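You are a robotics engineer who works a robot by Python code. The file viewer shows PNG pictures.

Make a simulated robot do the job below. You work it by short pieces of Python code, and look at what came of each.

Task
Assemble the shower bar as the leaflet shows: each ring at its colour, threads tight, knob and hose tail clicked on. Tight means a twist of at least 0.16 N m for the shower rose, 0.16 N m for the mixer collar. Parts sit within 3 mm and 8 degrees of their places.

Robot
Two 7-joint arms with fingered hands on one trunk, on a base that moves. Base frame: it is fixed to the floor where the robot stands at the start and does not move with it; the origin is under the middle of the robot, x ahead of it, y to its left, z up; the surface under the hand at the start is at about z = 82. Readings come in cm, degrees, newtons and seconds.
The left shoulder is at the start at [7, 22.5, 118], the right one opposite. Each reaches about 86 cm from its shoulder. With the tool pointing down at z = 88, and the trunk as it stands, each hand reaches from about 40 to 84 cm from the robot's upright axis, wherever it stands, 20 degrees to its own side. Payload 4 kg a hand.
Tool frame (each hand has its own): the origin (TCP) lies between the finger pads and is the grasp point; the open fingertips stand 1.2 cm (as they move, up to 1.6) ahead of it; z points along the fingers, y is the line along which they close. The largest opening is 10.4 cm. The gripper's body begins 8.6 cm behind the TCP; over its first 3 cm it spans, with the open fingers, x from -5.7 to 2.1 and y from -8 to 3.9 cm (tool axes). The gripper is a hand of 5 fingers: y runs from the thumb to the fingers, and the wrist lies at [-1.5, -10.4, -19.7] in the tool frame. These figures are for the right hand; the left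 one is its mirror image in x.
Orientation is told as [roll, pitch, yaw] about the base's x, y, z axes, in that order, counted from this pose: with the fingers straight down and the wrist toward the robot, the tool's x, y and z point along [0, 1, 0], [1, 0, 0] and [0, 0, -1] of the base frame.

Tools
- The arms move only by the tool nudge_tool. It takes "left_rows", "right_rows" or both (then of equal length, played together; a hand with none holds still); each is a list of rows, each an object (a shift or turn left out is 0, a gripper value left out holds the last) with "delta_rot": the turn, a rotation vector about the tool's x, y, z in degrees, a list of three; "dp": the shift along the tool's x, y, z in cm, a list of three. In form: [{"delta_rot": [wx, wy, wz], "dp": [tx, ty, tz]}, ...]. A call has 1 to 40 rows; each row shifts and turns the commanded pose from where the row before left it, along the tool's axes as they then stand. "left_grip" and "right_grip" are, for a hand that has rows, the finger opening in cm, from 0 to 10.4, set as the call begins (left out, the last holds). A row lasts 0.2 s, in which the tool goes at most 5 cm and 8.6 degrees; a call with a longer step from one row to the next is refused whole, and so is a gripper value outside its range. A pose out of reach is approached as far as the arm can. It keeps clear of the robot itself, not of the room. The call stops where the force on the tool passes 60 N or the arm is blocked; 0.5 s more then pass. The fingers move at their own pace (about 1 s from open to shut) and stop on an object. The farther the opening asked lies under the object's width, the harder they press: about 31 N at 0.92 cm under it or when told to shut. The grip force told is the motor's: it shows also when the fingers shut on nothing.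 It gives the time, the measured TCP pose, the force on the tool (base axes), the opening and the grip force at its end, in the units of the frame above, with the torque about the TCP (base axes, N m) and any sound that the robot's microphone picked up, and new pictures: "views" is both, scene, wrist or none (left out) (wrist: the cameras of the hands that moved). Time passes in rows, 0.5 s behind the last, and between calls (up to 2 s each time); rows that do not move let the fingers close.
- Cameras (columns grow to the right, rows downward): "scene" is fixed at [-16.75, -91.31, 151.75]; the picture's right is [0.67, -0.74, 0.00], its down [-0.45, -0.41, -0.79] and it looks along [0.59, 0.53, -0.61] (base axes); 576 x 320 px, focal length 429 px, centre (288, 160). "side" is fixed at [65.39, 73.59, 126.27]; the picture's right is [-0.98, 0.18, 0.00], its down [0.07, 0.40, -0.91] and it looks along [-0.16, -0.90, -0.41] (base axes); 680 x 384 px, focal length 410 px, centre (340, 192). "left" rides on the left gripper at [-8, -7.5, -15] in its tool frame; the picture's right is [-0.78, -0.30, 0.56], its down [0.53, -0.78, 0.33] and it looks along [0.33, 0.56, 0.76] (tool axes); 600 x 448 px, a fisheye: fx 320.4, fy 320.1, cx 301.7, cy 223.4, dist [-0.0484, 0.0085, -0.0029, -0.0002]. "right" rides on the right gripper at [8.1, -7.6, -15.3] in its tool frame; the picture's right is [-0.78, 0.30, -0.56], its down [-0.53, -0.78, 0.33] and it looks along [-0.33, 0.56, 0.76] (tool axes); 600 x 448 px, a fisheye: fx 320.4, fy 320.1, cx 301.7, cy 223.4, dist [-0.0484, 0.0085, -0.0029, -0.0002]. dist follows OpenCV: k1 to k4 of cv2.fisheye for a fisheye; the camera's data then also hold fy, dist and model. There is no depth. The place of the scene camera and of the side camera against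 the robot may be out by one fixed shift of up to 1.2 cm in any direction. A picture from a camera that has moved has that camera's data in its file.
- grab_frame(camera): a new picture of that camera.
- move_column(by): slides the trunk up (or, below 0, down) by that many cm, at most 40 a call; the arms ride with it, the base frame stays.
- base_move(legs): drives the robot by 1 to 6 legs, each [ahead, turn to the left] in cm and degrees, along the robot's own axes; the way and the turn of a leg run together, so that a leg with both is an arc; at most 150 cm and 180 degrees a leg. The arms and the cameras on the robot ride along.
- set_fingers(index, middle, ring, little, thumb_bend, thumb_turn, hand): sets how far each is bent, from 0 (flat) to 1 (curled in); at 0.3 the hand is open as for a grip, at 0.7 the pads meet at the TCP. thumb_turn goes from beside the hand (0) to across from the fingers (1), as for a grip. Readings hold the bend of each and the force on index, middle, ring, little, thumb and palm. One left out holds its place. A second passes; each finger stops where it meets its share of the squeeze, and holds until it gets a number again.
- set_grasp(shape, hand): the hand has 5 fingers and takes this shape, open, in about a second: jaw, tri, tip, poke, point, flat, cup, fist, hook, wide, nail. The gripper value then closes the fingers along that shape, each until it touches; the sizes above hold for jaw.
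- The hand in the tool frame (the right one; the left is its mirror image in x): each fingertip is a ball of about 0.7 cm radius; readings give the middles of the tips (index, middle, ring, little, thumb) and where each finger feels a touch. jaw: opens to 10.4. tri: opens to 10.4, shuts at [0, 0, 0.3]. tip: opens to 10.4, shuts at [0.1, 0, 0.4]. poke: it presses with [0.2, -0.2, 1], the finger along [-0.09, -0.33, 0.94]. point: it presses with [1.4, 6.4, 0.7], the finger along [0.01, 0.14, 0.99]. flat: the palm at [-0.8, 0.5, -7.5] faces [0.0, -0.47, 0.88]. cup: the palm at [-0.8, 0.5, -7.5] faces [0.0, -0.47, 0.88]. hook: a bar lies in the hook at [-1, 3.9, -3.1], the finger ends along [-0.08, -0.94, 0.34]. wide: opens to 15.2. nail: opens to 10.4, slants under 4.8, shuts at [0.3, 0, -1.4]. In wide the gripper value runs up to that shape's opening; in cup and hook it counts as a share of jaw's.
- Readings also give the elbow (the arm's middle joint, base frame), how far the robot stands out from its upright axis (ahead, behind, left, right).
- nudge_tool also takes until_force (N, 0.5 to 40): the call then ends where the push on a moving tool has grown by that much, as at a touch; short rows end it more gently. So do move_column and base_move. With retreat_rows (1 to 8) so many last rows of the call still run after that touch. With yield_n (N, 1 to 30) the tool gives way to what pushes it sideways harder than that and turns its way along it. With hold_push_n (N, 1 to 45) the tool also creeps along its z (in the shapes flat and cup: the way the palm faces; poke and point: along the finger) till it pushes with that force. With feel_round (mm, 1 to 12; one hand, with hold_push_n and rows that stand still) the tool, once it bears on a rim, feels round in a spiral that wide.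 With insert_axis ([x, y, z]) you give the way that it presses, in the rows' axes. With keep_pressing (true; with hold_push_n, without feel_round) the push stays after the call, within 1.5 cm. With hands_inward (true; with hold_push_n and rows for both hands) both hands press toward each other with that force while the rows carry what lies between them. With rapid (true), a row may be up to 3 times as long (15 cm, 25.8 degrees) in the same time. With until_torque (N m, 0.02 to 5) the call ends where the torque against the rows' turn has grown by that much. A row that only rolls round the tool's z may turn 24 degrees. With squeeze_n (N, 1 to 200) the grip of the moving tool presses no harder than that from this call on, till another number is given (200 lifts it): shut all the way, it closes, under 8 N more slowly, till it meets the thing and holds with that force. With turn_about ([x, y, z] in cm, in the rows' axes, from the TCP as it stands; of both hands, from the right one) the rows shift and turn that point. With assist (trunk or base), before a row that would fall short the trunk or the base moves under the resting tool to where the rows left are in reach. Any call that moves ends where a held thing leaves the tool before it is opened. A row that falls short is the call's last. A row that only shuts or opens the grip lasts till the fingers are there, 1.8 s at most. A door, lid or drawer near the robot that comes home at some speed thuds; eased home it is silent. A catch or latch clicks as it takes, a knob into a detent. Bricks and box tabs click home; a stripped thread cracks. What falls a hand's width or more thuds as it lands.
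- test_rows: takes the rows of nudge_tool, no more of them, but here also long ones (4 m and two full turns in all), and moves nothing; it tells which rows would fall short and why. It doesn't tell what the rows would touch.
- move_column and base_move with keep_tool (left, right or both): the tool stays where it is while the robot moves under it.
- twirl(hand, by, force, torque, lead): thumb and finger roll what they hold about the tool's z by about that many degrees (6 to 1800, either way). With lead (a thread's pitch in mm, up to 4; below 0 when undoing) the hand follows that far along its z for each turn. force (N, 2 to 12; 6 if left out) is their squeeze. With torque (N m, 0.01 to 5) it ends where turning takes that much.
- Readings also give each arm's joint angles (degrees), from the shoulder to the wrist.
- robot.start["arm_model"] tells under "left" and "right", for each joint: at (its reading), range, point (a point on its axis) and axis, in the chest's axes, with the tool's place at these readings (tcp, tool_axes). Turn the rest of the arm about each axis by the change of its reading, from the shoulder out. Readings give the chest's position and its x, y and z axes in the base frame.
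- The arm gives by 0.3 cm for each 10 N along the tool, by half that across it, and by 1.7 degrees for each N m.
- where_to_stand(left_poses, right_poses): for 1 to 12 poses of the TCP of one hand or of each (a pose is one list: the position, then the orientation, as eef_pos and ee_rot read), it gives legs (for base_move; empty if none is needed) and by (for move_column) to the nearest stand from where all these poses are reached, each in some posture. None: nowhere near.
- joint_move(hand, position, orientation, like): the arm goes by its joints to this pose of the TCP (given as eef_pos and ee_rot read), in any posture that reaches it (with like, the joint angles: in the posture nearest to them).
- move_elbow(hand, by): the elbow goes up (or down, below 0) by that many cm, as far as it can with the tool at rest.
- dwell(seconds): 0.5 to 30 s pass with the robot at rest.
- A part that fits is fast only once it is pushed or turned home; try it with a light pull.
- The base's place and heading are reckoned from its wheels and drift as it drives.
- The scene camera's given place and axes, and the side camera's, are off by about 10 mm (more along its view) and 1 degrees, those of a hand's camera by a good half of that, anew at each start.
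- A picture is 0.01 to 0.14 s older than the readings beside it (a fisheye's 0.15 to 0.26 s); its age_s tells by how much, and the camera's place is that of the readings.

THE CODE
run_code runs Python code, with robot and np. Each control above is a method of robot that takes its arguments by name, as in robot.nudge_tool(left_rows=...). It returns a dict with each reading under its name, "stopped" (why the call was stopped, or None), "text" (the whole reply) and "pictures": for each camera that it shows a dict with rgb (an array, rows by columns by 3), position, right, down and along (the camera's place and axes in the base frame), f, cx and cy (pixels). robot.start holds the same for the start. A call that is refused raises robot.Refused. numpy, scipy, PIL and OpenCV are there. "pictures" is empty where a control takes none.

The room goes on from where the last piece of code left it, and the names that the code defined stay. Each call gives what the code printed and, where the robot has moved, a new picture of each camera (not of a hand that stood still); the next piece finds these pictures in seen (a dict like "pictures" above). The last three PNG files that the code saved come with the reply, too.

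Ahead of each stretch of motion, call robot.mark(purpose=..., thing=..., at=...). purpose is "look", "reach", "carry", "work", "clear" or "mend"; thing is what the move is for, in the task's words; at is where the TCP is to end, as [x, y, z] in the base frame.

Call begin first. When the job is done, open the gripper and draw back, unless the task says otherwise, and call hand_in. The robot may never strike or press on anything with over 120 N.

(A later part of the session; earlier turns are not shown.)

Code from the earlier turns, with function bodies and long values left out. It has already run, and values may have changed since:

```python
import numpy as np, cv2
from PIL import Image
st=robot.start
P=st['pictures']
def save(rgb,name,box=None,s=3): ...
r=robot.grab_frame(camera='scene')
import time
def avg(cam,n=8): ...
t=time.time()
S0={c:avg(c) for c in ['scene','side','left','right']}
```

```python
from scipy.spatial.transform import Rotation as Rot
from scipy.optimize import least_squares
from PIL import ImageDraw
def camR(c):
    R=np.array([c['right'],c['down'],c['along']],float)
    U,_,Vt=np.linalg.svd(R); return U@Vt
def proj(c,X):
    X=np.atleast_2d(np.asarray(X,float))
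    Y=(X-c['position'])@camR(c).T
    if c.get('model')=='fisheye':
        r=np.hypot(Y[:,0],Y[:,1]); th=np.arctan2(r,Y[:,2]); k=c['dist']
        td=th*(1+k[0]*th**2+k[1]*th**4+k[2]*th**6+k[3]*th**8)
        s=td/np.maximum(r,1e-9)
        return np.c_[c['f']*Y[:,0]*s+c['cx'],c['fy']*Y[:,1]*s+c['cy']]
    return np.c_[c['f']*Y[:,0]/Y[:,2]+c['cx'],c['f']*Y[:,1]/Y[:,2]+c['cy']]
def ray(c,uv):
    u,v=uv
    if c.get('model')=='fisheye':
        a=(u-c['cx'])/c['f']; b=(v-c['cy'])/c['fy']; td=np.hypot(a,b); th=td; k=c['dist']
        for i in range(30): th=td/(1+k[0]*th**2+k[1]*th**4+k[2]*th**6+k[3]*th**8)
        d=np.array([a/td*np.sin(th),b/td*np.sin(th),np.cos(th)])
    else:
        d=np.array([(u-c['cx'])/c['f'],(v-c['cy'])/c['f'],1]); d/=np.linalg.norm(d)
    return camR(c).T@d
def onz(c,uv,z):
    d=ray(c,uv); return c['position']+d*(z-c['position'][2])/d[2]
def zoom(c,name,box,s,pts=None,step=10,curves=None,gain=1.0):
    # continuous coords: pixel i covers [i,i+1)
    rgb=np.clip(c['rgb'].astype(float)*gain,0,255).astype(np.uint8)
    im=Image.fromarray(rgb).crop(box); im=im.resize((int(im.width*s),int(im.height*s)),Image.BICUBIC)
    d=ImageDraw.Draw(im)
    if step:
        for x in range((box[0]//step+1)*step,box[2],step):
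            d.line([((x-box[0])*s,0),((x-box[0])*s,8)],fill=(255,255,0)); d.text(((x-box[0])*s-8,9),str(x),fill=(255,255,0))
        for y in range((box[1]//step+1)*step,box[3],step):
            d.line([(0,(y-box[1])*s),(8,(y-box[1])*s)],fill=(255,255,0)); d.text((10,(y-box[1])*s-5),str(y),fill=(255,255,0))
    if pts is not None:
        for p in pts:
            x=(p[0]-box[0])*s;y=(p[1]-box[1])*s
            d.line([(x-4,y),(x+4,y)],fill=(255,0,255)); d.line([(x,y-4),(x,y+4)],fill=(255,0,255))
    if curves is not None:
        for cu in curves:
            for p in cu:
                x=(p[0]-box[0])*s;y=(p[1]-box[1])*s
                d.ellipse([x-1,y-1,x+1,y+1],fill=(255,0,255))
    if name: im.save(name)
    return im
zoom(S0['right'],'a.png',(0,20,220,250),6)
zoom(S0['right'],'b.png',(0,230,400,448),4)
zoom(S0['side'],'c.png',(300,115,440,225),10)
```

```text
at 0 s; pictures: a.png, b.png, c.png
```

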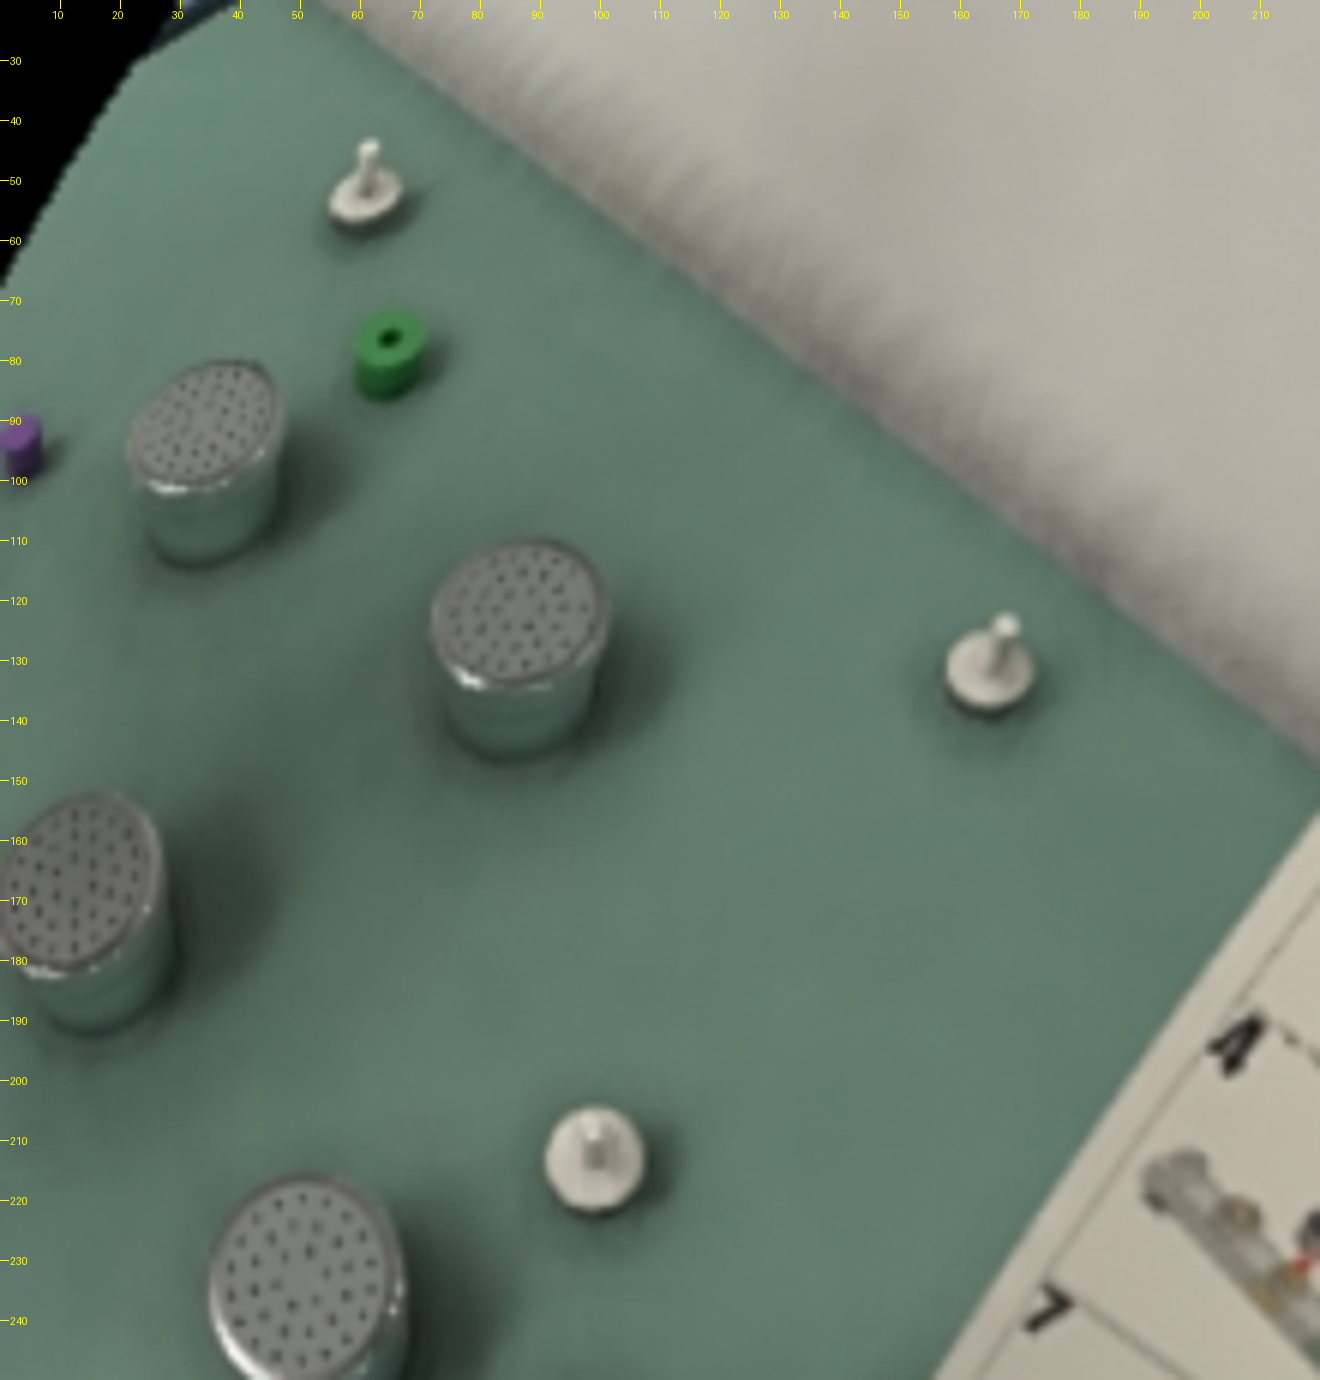

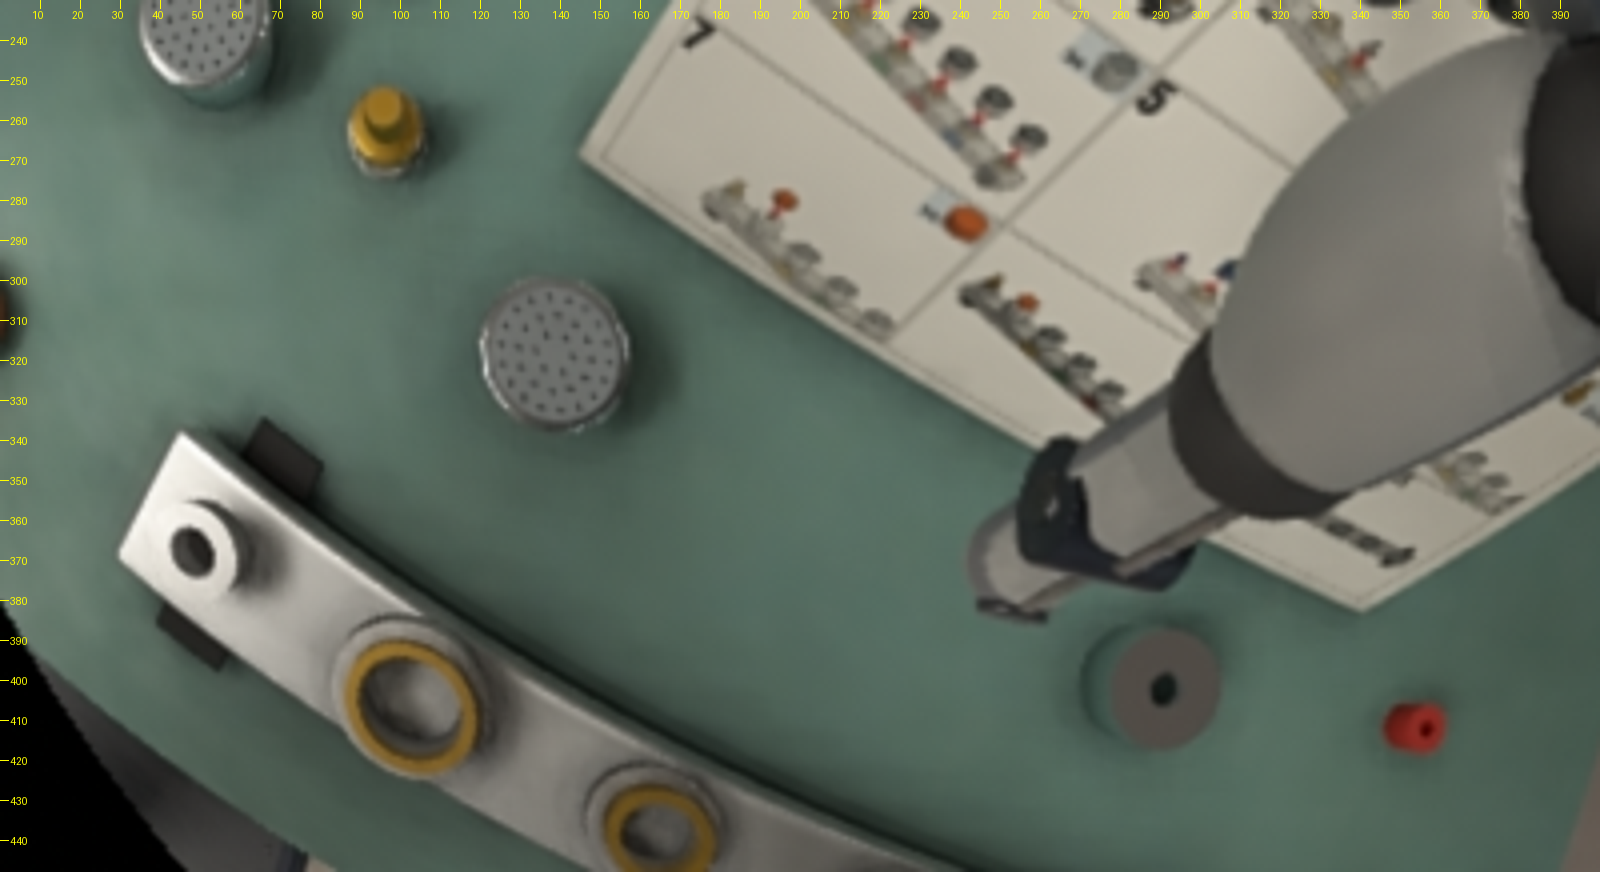

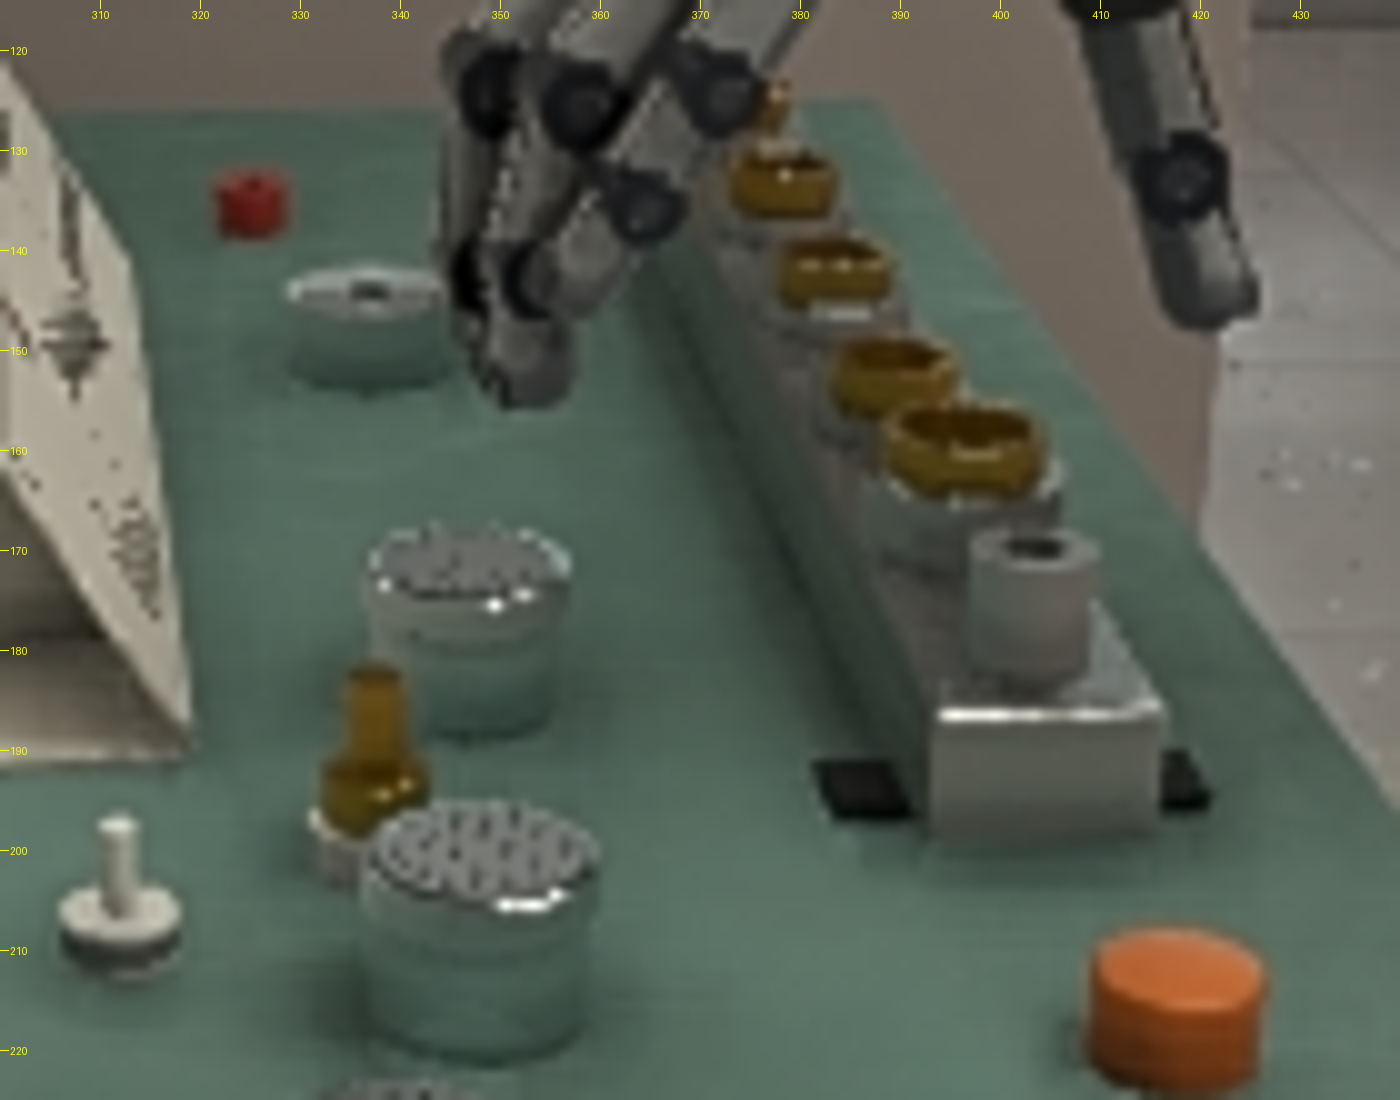

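```python
obs={'scene':dict(yellow=(172.0,69.75),black=(187.75,78.0),purple=(203.0,73.25),green=(244.25,70.75),blue=(141.5,96.75),RA=(224.75,71.25),RB=(257.75,83.75),RC=(211.75,94.25),RD=(230,114.75),RE=(267.5,143.75),knob=(177.5,137.5),tail=(252.75,121),inlet=(205.75,144),mixer=(226,158.75),p1=(251.5,181.75),p2=(281.5,204.5),p3=(315,230),p4=(353.5,259.5),p5=(398.5,293.75),collar=(351.75,204.5),red=(420.25,239.5),P1=(239.75,54.75),P2=(165.25,80.75),P3=(187.75,90),P4=(260.25,110.5)),
'side':dict(yellow=(341,344),black=(332.5,301.25),purple=(296.5,300),green=(229.75,274.25),blue=(438.25,290.75),RA=(275.25,260.5),RB=(267,222),RC=(340.25,229.75),RD=(348,200),RE=(346.75,171.25),knob=(417.75,212),tail=(337.6,182.4),inlet=(403.4,169.8),mixer=(396.6,157.8),p1=(389.5,150.3),collar=(337,144),red=(325.3,133.2),P1=(194.5,294.5),P2=(385,289.25),P3=(363,254.75),P4=(311.8,197.3),P5=(224.25,202.75),cart=(486,274)),
'left':dict(black=(312.3,282),purple=(306.9,246.9),green=(327.7,164.6),blue=(353.4,396.9),RA=(335.4,195.7),RB=(411.4,133.7),RC=(432.3,234.6),RD=(533.1,201.7),knob=(565.4,335.7),tail=(572.3,156.6),P1=(281.1,166.6),P2=(320.6,336),P3=(385.1,292),P4=(518.6,141.4),P5=(437.1,64.3),cart=(335.5,449)),
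'right':dict(P1=(61.5,44.7),green=(65,76.3),purple=(3.3,92),RA=(34.2,90.3),RB=(86.5,121.7),RC=(13,166.7),RD=(50.5,233.3),P5=(167.7,124.2),P4=(99.3,208.7),tail=(96,256.5),RE=(138.75,318.75),inlet=(48.25,368),mixer=(102.75,407.25),p1=(164.75,438.75),collar=(291,402.25),red=(356.5,412.25))}
def adj(c,d):
    # d: shift (camera axes, cm), turn (camera axes, deg)
    R=camR(c); q=dict(c); q['position']=np.asarray(c['position'])+R.T@d[:3]
    R2=Rot.from_rotvec(np.radians(d[3:6])).as_matrix()@R
    q['right'],q['down'],q['along']=R2; return q
names=sorted({n for o in obs.values() for n in o})
cams=list(obs)
X0=[]
for n in names:
    X0.append(np.mean([onz(S0[c],obs[c][n],85) for c in cams if n in obs[c]],0))
X0=np.array(X0)
ix={n:i for i,n in enumerate(names)}
def res(x):
    D=x[:24].reshape(4,6); X=x[24:].reshape(-1,3); r=[]
    for i,c in enumerate(cams):
        cc=adj(S0[c],D[i]); ns=list(obs[c])
        r+=list(((proj(cc,X[[ix[n] for n in ns]])-np.array([obs[c][n] for n in ns]))/0.4).ravel())
        sp,sr=(1.0,0.7) if i<2 else (0.35,0.4)
        r+=list(D[i,:3]/sp)+list(D[i,3:]/sr)
    for grp in (['RA','RB','RC','RD','RE'],['P1','P2','P3','P4','P5'],['yellow','black','green','blue','red'],['p1','p2','p3','p4','p5']):
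        z=X[[ix[n] for n in grp],2]; r+=list((z-z.mean())/0.03)
    return np.array(r)
sol=least_squares(res,np.r_[np.zeros(24),X0.ravel()],loss='soft_l1')
D0=sol.x[:24].reshape(4,6); W={n:sol.x[24:].reshape(-1,3)[ix[n]] for n in names}
print(D0.round(2)); 
for n in names: print(n,W[n].round(2))
print(np.sqrt(np.mean(sol.fun**2)))
C0={c:adj(S0[c],D0[i]) for i,c in enumerate(cams)}
```

```text
[[ 0.1   0.47  0.52  0.29  0.05  0.25]
 [-0.27  0.08 -0.56  0.44  0.42  0.47]
 [ 0.    0.07 -1.06 -0.09 -0.23 -0.15]
 [-0.06 -0.1   0.28 -0.1   0.05 -0.31]]
P1 [79.3  19.36 85.07]
P2 [49.55 22.96 85.08]
P3 [50.76 12.55 85.06]
P4 [ 57.43 -13.21  85.07]
P5 [ 77.51 -13.45  85.07]
RA [66.64 12.84 85.72]
RB [67.94 -1.48 85.72]
RC [53.61  3.98 85.71]
RD [49.56 -9.01 85.72]
RE [ 46.55 -26.76  85.71]
black [57.96 22.24 83.25]
blue [40.15 22.49 83.25]
cart [34.09 25.08 87.73]
collar [ 44.52 -55.22  84.01]
green [74.65 12.18 83.24]
inlet [ 33.51 -18.34  88.54]
knob [34.14 -4.63 83.63]
mixer [ 32.77 -26.83  88.74]
p1 [ 32.04 -36.2   87.59]
p2 [ 31.19 -46.2   87.59]
p3 [ 30.38 -56.05  87.59]
p4 [ 29.53 -65.98  87.59]
p5 [ 28.71 -75.99  87.59]
purple [63.58 21.04 83.28]
red [ 46.3  -71.46  83.25]
tail [ 50.6  -17.22  86.7 ]
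yellow [58.13 31.41 83.24]
0.6197496123102552
at 0 s; pictures: none, as the robot has not moved
```

```python
def circ(cn,r,n=48):
    a=np.linspace(0,2*np.pi,n,endpoint=False); return np.c_[cn[0]+r*np.cos(a),cn[1]+r*np.sin(a),np.full(n,cn[2])]
def tile(ims,ncol,name):
    w=max(i.width for i in ims);h=max(i.height for i in ims)
    T=Image.new('RGB',(w*ncol,h*((len(ims)+ncol-1)//ncol)))
    for k,i in enumerate(ims): T.paste(i,((k%ncol)*w,(k//ncol)*h))
    T.save(name)
def ruler(c,X,half=24,s=10,zs=np.arange(81,90.1,0.5),off=(0,0)):
    p=proj(c,X)[0]; box=(int(p[0]-half+off[0]),int(p[1]-half+off[1]),int(p[0]+half+off[0]),int(p[1]+half+off[1]))
    im=zoom(c,None,box,s,step=0); d=ImageDraw.Draw(im)
    rt=np.array(c['right']);
    for z in zs:
        q=(proj(c,[X[0],X[1],z])[0]-box[:2])*s
        d.line([(q[0]-3,q[1]),(q[0]+3,q[1])],fill=(255,0,255))
        if abs(z-round(z))<0.01: d.text((q[0]+5,q[1]-5),str(int(z)),fill=(255,0,255))
    for t in np.arange(-3,3.1,0.5):
        q=(proj(c,X+rt*t)[0]-box[:2])*s
        d.line([(q[0],q[1]-(6 if t%1==0 else 3)),(q[0],q[1]+(6 if t%1==0 else 3))],fill=(0,255,255))
    return im
tile([ruler(C0['side'],W[n],off=(0,12 if n not in('cart',) else 20)) for n in ['P2','yellow','purple','cart','RA','P1']],3,'a.png')
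tile([ruler(C0['scene'],W[n],half=20,s=12,off=(0,6)) for n in ['p5','mixer','inlet','collar','tail','RE']],3,'b.png')
```

```text
at 0 s; pictures: a.png, b.png
```

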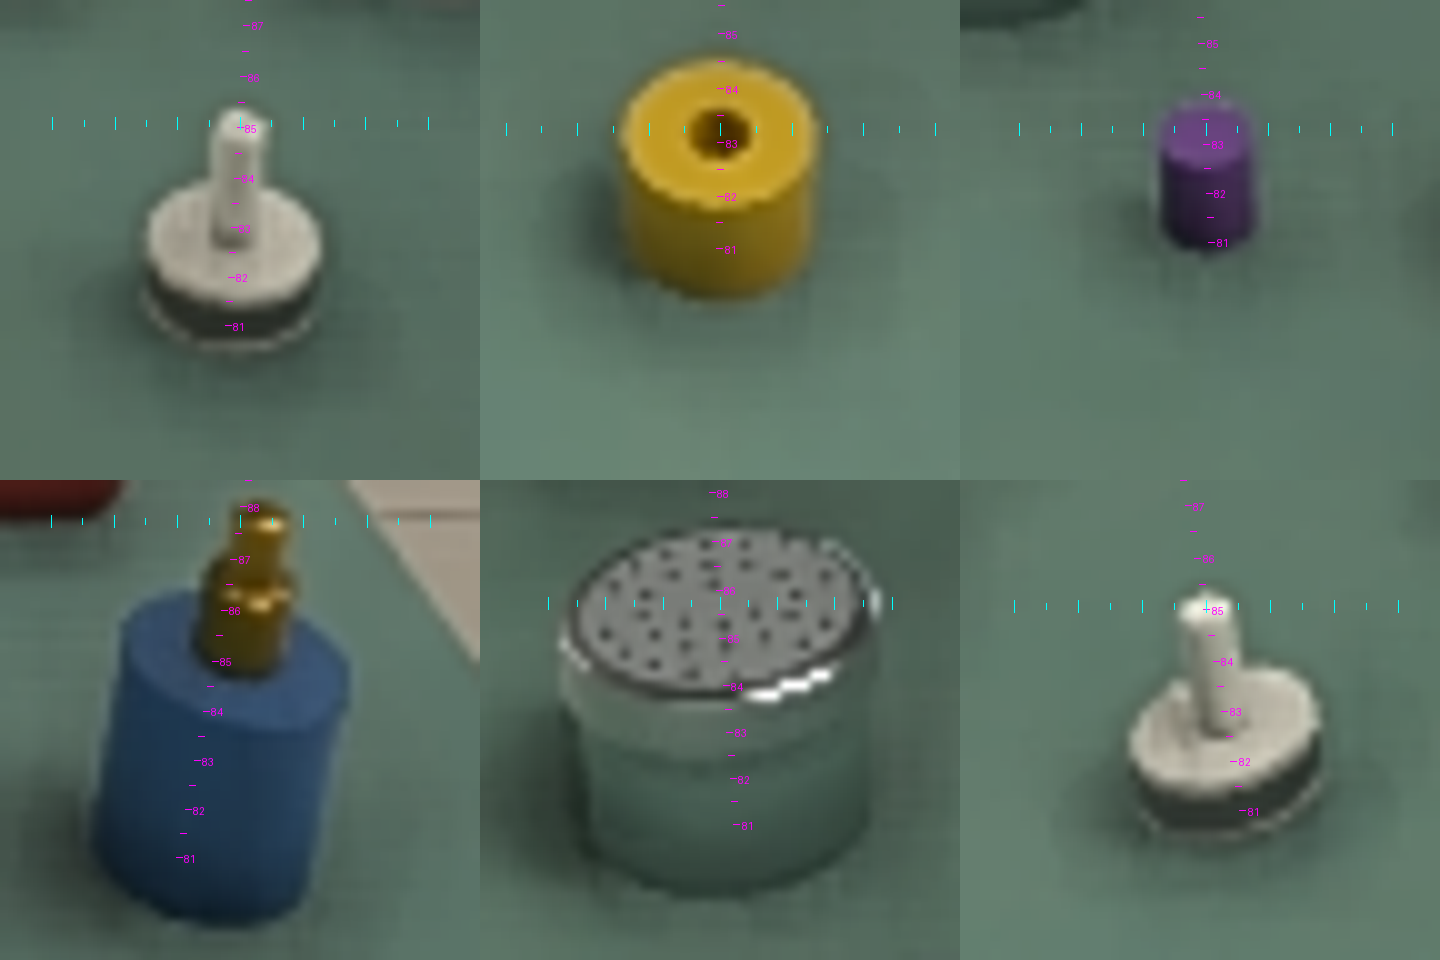

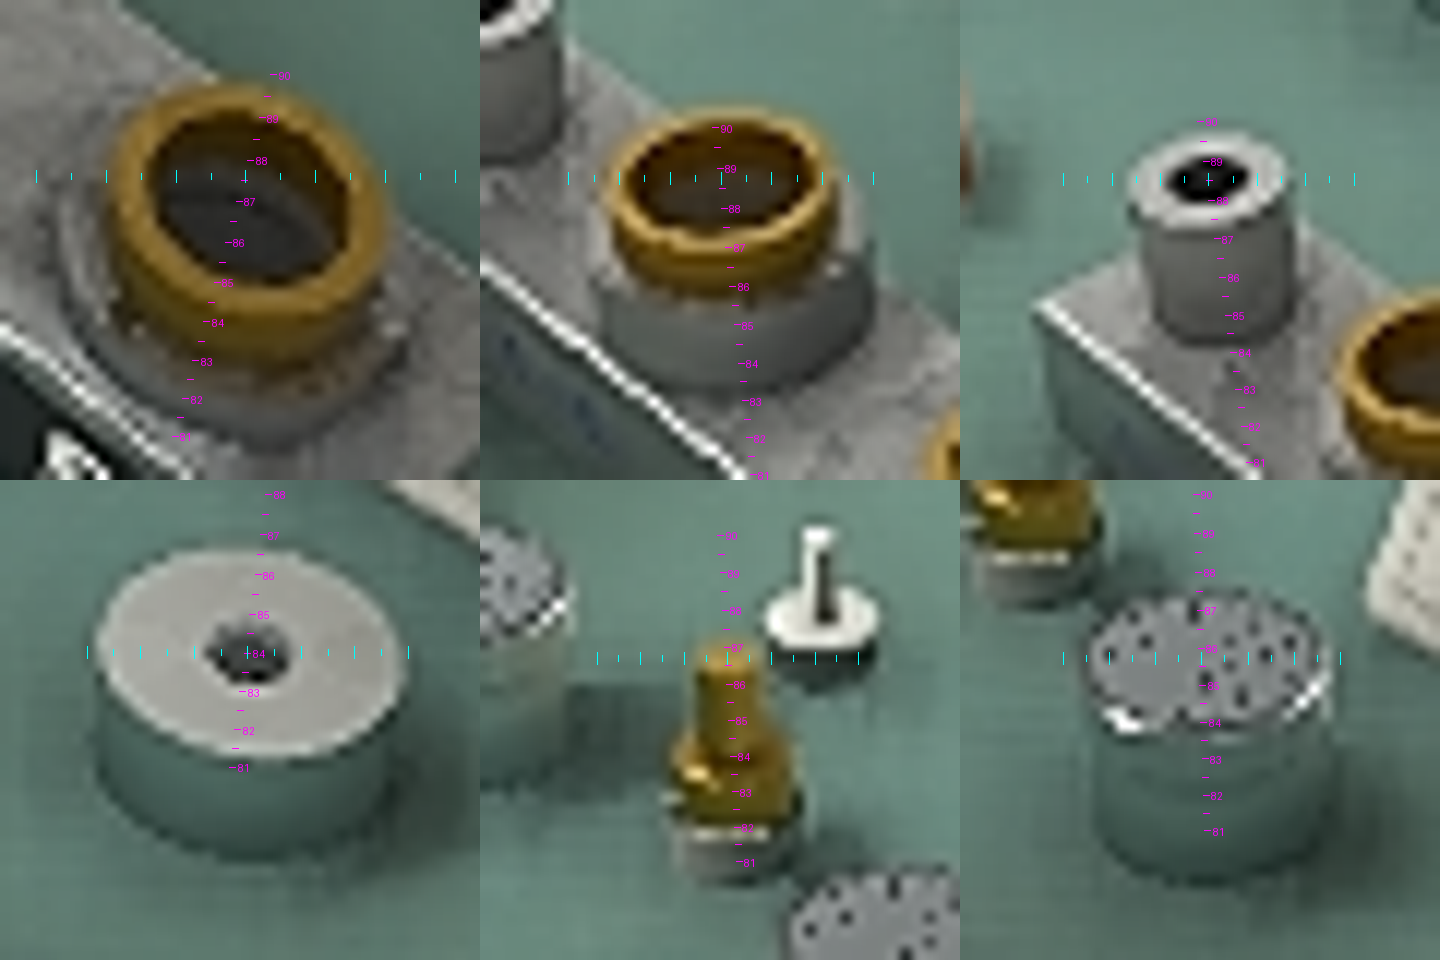

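```python
zoom(C0['scene'],'a.png',(0,0,576,320),2.6,step=20)
zoom(C0['side'],'b.png',(0,0,680,384),2.3,step=20)
zt=81.6
for nm,c,uv in [('near-left corner','scene',(90,112)),('far-left','scene',(224,44)),('far-right','scene',(560,209)),('near edge','scene',(315,318)),('side near','side',(566,384)),('side near far','side',(388,125)),('side wall','side',(124,384)),('side wall far','side',(241,128)),('leaf L','scene',(281,139)),('leaf R','scene',(409.5,218)),('leaf back L','side',(246.5,193))]:
    print(nm,onz(C0[c],uv,zt).round(1))
def tri(obs_):
    A=np.zeros((3,3));b=np.zeros(3)
    for c,uv in obs_:
        d=ray(c,uv);M=np.eye(3)-np.outer(d,d);A+=M;b+=M@c['position']
    return np.linalg.solve(A,b)
print('leaf top L',tri([(C0['scene'],(321.5,34.5)),(C0['right'],(259.5,107)),(C0['side'],(253,92))]))
for uv in [(218.5,231.5),]: pass
for uv in [(388.5,231.5),(453,229.5),(474,261),(399,265)]: print('tray',onz(C0['side'],uv,84).round(1))
print(proj(C0['scene'],[[0,0,0],[27,0,0],[0,0,20],[0,0,100]]))
```

```text
near-left corner [25.8 28.8 81.6]
far-left [87.5 37.9 81.6]
far-right [ 77.9 -90.1  81.6]
near edge [ 18.5 -66.2  81.6]
side near [30.1 41.4 81.6]
side near far [ 18.5 -84.6  81.6]
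side wall [86.8 32.  81.6]
side wall far [ 77.7 -89.2  81.6]
leaf L [ 54.8 -23.9  81.6]
leaf R [ 51.9 -66.1  81.6]
leaf back L [ 73.3 -25.8  81.6]
leaf top L [ 69.41760392 -25.09939943 107.80573735]
tray [43.4  3.5 84. ]
tray [29.9  4.8 84. ]
tray [30.9 16.3 84. ]
tray [44.8 15.3 84. ]
[[126.87766576 367.89803944]
 [188.78832434 316.75203841]
 [112.74089223 337.74953342]
 [ 17.19244683 133.98006114]]
at 0 s; pictures: a.png, b.png
```

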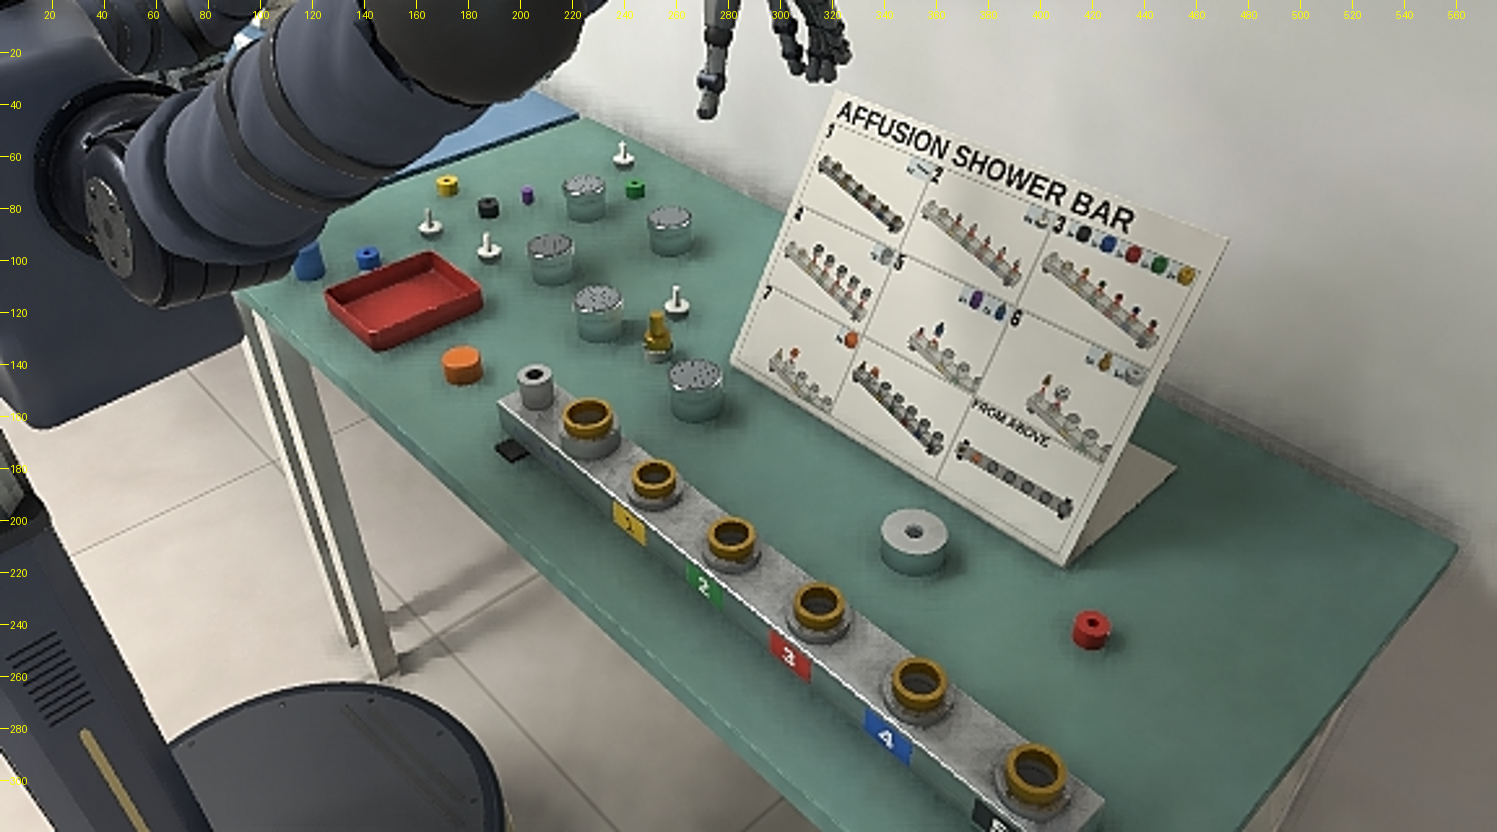

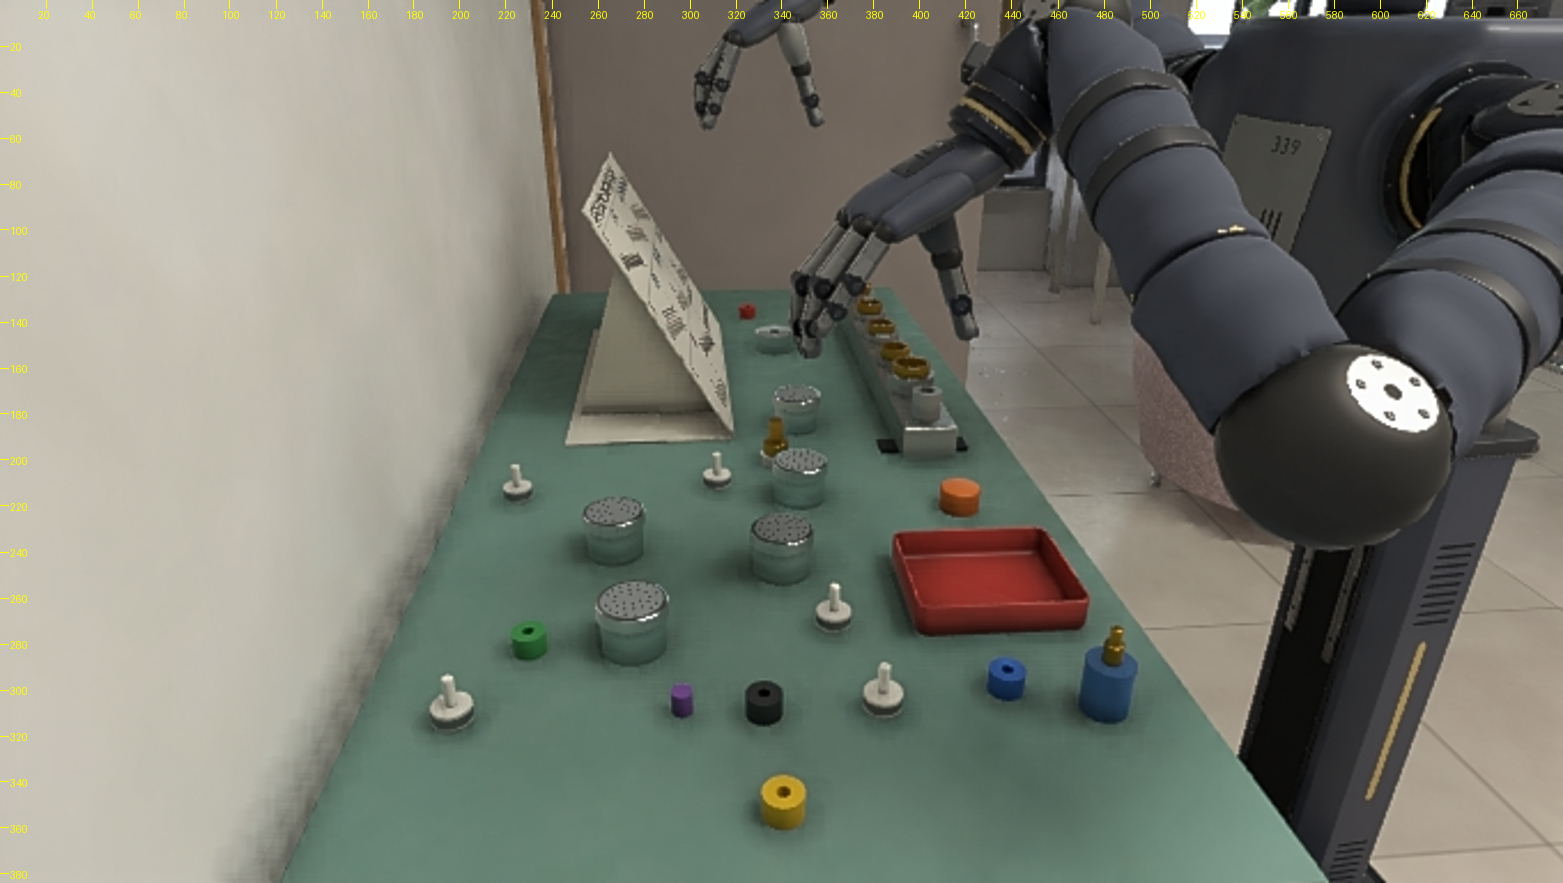

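```python
AM=st['arm_model']
R0=np.array([[0,1,0],[1,0,0],[0,0,-1.]])  # columns: tool axes in base at zero rpy
def rpy2R(rpy): return Rot.from_euler('xyz',rpy,degrees=True).as_matrix()@R0
def R2rpy(R): return Rot.from_matrix(R@R0.T).as_euler('xyz',degrees=True)
def rod(a,t):
    K=np.array([[0,-a[2],a[1]],[a[2],0,-a[0]],[-a[1],a[0],0]]); return np.eye(3)+np.sin(t)*K+(1-np.cos(t))*K@K
MOD={h:dict(at=np.array(AM[h]['at']),pt=np.array(AM[h]['point']),ax=np.array(AM[h]['axis'])/np.linalg.norm(AM[h]['axis'],axis=1)[:,None],tcp=np.array(AM[h]['tcp']),R=np.array(AM[h]['tool_axes']).T,rg=np.array(AM[h]['range'])) for h in AM}
def fk(h,q,full=False):
    m=MOD[h]; R=np.eye(3); t=np.zeros(3); pts=[];axs=[]
    for i in range(7):
        pts.append(R@m['pt'][i]+t); axs.append(R@m['ax'][i])
        Ri=rod(m['ax'][i],np.radians(q[i]-m['at'][i])); ti=m['pt'][i]-Ri@m['pt'][i]
        t=R@ti+t; R=R@Ri
    p=R@m['tcp']+t; Rt=R@m['R']
    return (p,Rt,np.array(pts),np.array(axs)) if full else (p,Rt)
def ik(h,p,R,q0,it=80,margin=3,pull=0.0):
    m=MOD[h]; q=np.array(q0,float); lo=m['rg'][:,0]+margin; hi=m['rg'][:,1]-margin; mid=(lo+hi)/2
    for k in range(it):
        pp,RR,pts,axs=fk(h,q,True)
        e=np.r_[(p-pp)/30,Rot.from_matrix(R@RR.T).as_rotvec()]
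        if np.linalg.norm(e)<1e-4 and (pull==0 or k>40): break
        J=np.r_[np.cross(axs,pp-pts).T/30,axs.T]
        free=np.ones(7,bool)
        for _ in range(3):
            Jf=J*free; Ji=Jf.T@np.linalg.inv(Jf@Jf.T+1e-3*np.eye(6)); dq=Ji@e
            if pull and k<it-10:
                u=(q-mid)/(hi-mid); dq+=(np.eye(7)-Ji@Jf)@(-pull*u**5*free)
            bad=((q<=lo)&(dq<0))|((q>=hi)&(dq>0))
            if not bad.any(): break
            free&=~bad
        n=np.abs(dq).max()
        if n>0.3: dq*=0.3/n
        q=np.clip(q+np.degrees(dq),lo,hi)
    pp,RR=fk(h,q); err=np.linalg.norm(p-pp)+np.degrees(np.linalg.norm(Rot.from_matrix(R@RR.T).as_rotvec()))*0.3
    return q,err
def Rz(a): return rod(np.array([0,0,1.]),np.radians(a))
def tochest(stand,p,R):
    x,y,th,z=stand; return Rz(-th)@(np.asarray(p)-[x,y,z]),Rz(-th)@R
seeds=[MOD['right']['at'],[30,40,0,90,0,0,0],[40,60,30,90,60,-40,20],[20,80,-30,60,90,-30,0]]
def yawrange(stand,p,h='right',step=20):
    ok=[]
    for yaw in range(-160,181,step):
        pc,Rc=tochest(stand,p,rpy2R([0,0,yaw]))
        w=pc+Rc@[-1.5,-10.4,-19.7]
        if np.linalg.norm(w-[7,-22.5,0])>64: continue
        for s in seeds[:3]:
            q,e=ik(h,pc,Rc,s,it=40)
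            if e<0.1: ok.append(yaw);break
    return ok
for stand in [(0,0,0,118),(0,0,30,118),(0,0,45,118)]:
    print(stand)
    for n in ['P1','P5','green','yellow','cart','knob','inlet','mixer','p1','p3','p5','red']:
        print('  ',n,yawrange(stand,W[n]))
```

```text
(0, 0, 0, 118)
   P1 []
   P5 [-20, 0, 20]
   green []
   yellow []
   cart [20, 40, 60, 80, 100, 120, 140]
   knob [-40, -20, 0, 20, 40, 60, 80, 100, 120, 140, 160, 180]
   inlet [-60, 60, 80, 100, 120, 140, 160, 180]
   mixer [60, 80, 100, 120, 140, 160, 180]
   p1 [-100, 20, 40, 60, 80, 100, 120, 140, 160, 180]
   p3 [-160, -140, -120, -100, -80, -60, -40, -20, 0, 20, 40, 60, 80, 100, 120, 140, 160, 180]
   p5 [-160, -140, -120, -100, -80, -60, -40, -20, 0, 20, 40, 180]
   red [-140, -120, -100, -80, -60, -40, -20, 0, 20]
(0, 0, 30, 118)
   P1 [0, 20, 40]
   P5 [-100, -80, -60, -40, -20, 0, 20, 40, 60, 80]
   green [-40, -20, 0, 20, 40, 60, 80]
   yellow [-40, -20, 0, 20, 40, 60, 80, 100, 120]
   cart [-160, -140, -40, -20, 0, 20, 40, 60, 80, 100, 120, 140, 160, 180]
   knob [-140, 120, 140, 160, 180]
   inlet [-160, -140, 120, 140, 160, 180]
   mixer [60, 80, 100, 120, 140, 160, 180]
   p1 [-160, -140, 20, 40, 60, 80, 100, 120]
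   p3 [-160, -140, -120, -100, -80, -60, -40, -20, 0, 20, 40, 60, 80]
   p5 [-160, -140, -120, -100, -80, -60, -40, -20, 0, 180]
   red [-140, -120, -100, -80, -60, -40, -20, 0]
(0, 0, 45, 118)
   P1 [-40, -20, 0, 20, 40, 60, 80]
   P5 [-120, -100, -80, -60, -40, -20, 0, 20, 40, 60, 80, 100]
   green [-80, -60, -40, -20, 0, 20, 40, 60, 80, 100, 120]
   yellow [-60, -40, -20, 0, 20, 40, 60, 80, 100, 120, 140]
   cart [-160, -140, -20, 0, 20, 40, 60, 80, 100, 120, 140, 160, 180]
   knob [-160, -140, 140, 160, 180]
   inlet [100, 120, 140, 160, 180]
   mixer [-160, 40, 60, 80, 100, 120]
   p1 [-160, -140, -20, 0, 20, 40, 60, 80, 100]
   p3 [-160, -140, -120, -100, -80, -60, -40, -20, 0, 20, 40, 60]
   p5 [-160, -140, -120, -100, -80, -60, -40, -20]
   red [-140, -120, -100, -80, -60, -40, -20]
at 0 s; pictures: none, as the robot has not moved
```

```python
poses=[[79.3,19.4,85,0,0,30],[77.5,-13.4,85,0,0,0],[58,31.4,83,0,0,40],[34,25,85,0,0,70],[28.7,-76,89,0,0,-70],[32,-36,89,0,0,-30],[33.5,-18.3,89,0,0,0],[46.3,-71.5,83,0,0,-60],[34,-4.6,83,0,0,30]]
r=robot.where_to_stand(right_poses=poses); print(r)
```

```text
{'stopped': None, 'text': 'legs: [[22.5, 0.0], [0.0, 30.0]]\nby: 10.0', 'legs': [[22.5, 0.0], [0.0, 30.0]], 'by': 10.0, 'pictures': {}}
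at 0 s; pictures: scene, side
```

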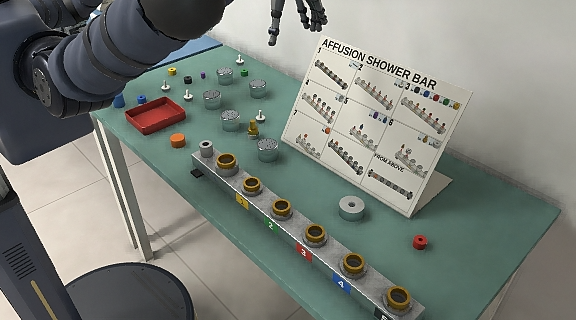

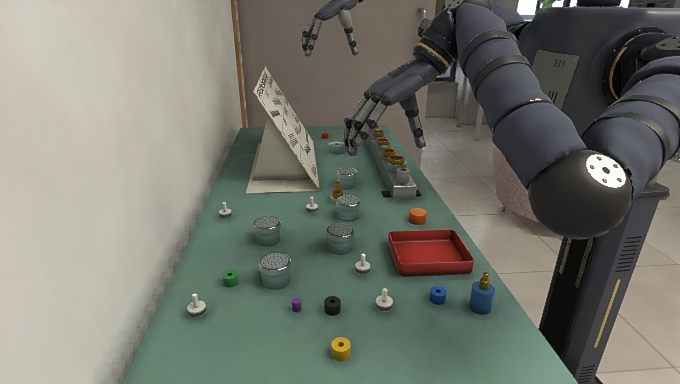

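```python
def rows_between(poses):
    rows=[]
    for (p0,Ra),(p1,Rb) in zip(poses[:-1],poses[1:]):
        rows.append(dict(dp=[float(v) for v in Ra.T@(np.asarray(p1)-p0)],delta_rot=[float(v) for v in np.degrees(Rot.from_matrix(Ra.T@Rb).as_rotvec())]))
    return rows
qnat=np.array([0,80,10,100,70,-50,20.])
def sweep(stand,p,step=15):
    sh=np.array(stand[:2])+(Rz(stand[2])@[7,-22.5,0])[:2]
    az=np.degrees(np.arctan2(p[1]-sh[1],p[0]-sh[0])); d=np.hypot(*(p[:2]-sh))
    best=None
    for off in (0,30,60,90,120):
        pc,Rc=tochest(stand,p,rpy2R([0,0,az+off]))
        for s in (MOD['right']['at'],qnat,[40,60,30,90,60,-40,20]):
            q,e=ik('right',pc,Rc,s,it=50,pull=0.2)
            if e<0.1: best=(az+off,q);break
        if best: break
    if not best: return (round(d),None)
    out=[]
    for sg in (-1,1):
        y,q=best
        for k in range(14):
            pc,Rc=tochest(stand,p,rpy2R([0,0,y+sg*step])); q2,e=ik('right',pc,Rc,q,it=25,pull=0.2)
            if e>0.1 or np.abs(q2-q).max()>50: break
            y+=sg*step;q=q2
        out.append(round(y))
    return (round(d),round(az),out)
t=time.time()
for stand in [(0,0,35,124),(0,0,45,128),(0,0,45,134),(5,-3,30,130),(8,-4,20,132)]:
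    print(stand)
    for n in ['P1','yellow','cart','knob','inlet','mixer','p1','p2','p3','p5','red']:
        p=W[n]+[0,0,2 if n[0] in 'pmi' else -1]
        print('  ',n,sweep(stand,p))
print(time.time()-t)
p0=np.array(st['right_eef_pos']);Ra=rpy2R(st['right_ee_rot'])
print(robot.test_rows(right_rows=rows_between([(p0,Ra),(np.array([33,-27,90.]),rpy2R([0,0,0]))])))
```

```text
(0, 0, 35, 124)
   P1 (69, 29, [-1, 44])
   yellow (60, 49, [-41, 124])
   cart (42, 69, [-6, 279])
   knob (18, 32, [77, 302])
   inlet (15, -15, [90, 225])
   mixer (19, -41, [49, 214])
   p1 (26, -58, [-13, 182])
   p2 (34, -68, [-143, -23])
   p3 (43, -74, [-224, -44])
   p5 (62, -81, [-171, -66])
   red (63, -64, [-139, -4])
(0, 0, 45, 128)
   P1 (66, 27, [-18, 57])
   yellow (56, 49, [-56, 124])
   cart (38, 70, [-20, 280])
   knob (15, 25, [-80, 100])
   inlet (15, -30, [60, 225])
   mixer (20, -53, [7, 157])
   p1 (28, -66, [-276, -66])
   p2 (37, -74, [-284, 106])
   p3 (46, -78, [-213, 87])
   p5 (66, -83, [-143, -38])
   red (66, -67, [-112, -37])
(0, 0, 45, 134)
   P1 (66, 27, [-3, 42])
   yellow (56, 49, [-26, 109])
   cart (38, 70, [-35, 280])
   knob (15, 25, [-95, 235])
   inlet (15, -30, [0, 150])
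   mixer (20, -53, [-113, -53])
   p1 (28, -66, [-246, -51])
   p2 (37, -74, [-224, 136])
   p3 (46, -78, [-213, 117])
   p5 (66, -83, [-128, -53])
   red (66, -67, [-82, -67])
(5, -3, 30, 130)
   P1 (69, 34, [19, 34])
   yellow (62, 55, [-5, 100])
   cart (46, 75, [-15, 240])
   knob (19, 51, [-69, 261])
   inlet (11, 3, [93, 258])
   mixer (13, -37, [38, 218])
   p1 (20, -61, [-1, 209])
   p2 (29, -72, [-132, -72])
   p3 (38, -78, [-168, -63])
   p5 (57, -84, [-189, 6])
   red (58, -65, [-140, 10])
(8, -4, 20, 132)
   P1 (71, None)
   yellow (65, 56, [41, 71])
   cart (49, 76, [1, 181])
   knob (22, 57, [-78, 267])
   inlet (12, 21, [81, 291])
   mixer (11, -21, [54, 249])
   p1 (17, -54, [-9, 141])
   p2 (25, -69, [-69, 141])
   p3 (34, -76, [-166, -31])
   p5 (54, -83, [-203, 22])
   red (54, -64, [-169, -64])
35.319802045822144
{'stopped': None, 'text': 'right hand would fall short: row 1 (row 1: joint 4 at its end (1 is at the shoulder); short by 12.5 cm and 0.0 degrees; the last pose is in reach with the trunk moved by 10.0 cm; with assist the robot looks for a place from which the rows are in reach)\nright fingertips at the last pose, as now bent (base frame): [[38.7, -26.4, 89.7], [38.8, -28.1, 89.6], [38.8, -29.8, 90.0], [38.6, -31.3, 91.9], [27.0, -26.9, 89.8]]', 'right hand would fall short': 'row 1 (row 1: joint 4 at its end (1 is at the shoulder); short by 12.5 cm and 0.0 degrees; the last pose is in reach with the trunk moved by 10.0 cm; with assist the robot looks for a place from which the rows are in reach)', 'right fingertips at the last pose, as now bent (base frame)': [[38.7, -26.4, 89.7], [38.8, -28.1, 89.6], [38.8, -29.8, 90.0], [38.6, -31.3, 91.9], [27.0, -26.9, 89.8]], 'pictures': {}}
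at 0 s; pictures: scene, side
```

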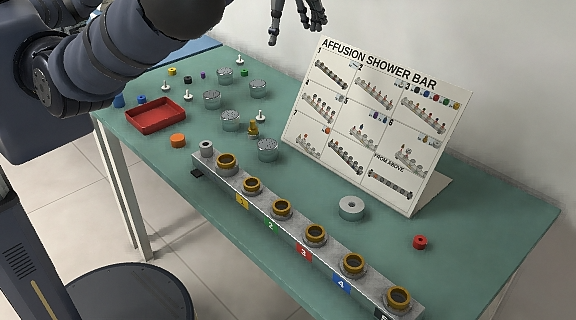

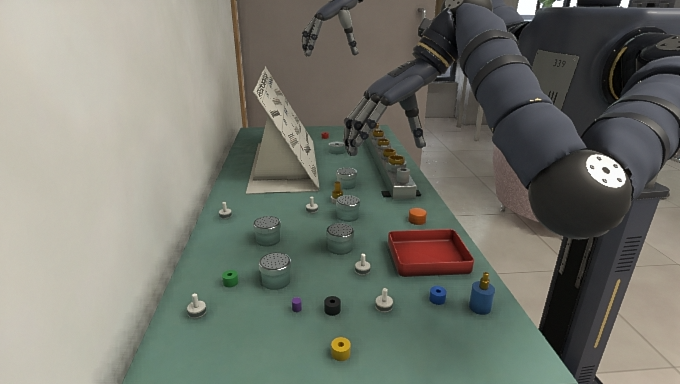

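```python
def zero_model(h):
    p,Rt,pts,axs=fk(h,np.zeros(7),True); return p,Rt,pts,axs
for h in ['right']:
    p,Rt,pts,axs=zero_model(h); print(p.round(2),Rt.round(3),pts.round(2),axs.round(3),sep='\n')
```

```text
[  3.45 -20.99 -86.02]
[[-0.     0.799 -0.602]
 [ 1.    -0.    -0.   ]
 [-0.    -0.602 -0.799]]
[[ 6.980e+00 -1.549e+01  1.000e-02]
 [ 6.980e+00 -2.249e+01  1.000e-02]
 [ 6.980e+00 -2.248e+01 -9.890e+00]
 [ 8.990e+00 -2.249e+01 -3.299e+01]
 [ 6.990e+00 -2.249e+01 -4.291e+01]
 [ 6.980e+00 -2.249e+01 -6.398e+01]
 [ 6.980e+00 -2.249e+01 -6.948e+01]]
[[ 0. -1.  0.]
 [-1. -0. -0.]
 [ 0. -0. -1.]
 [ 0. -1.  0.]
 [ 0. -0. -1.]
 [ 0. -1.  0.]
 [ 0. -0. -1.]]
at 0 s; pictures: none, as the robot has not moved
```

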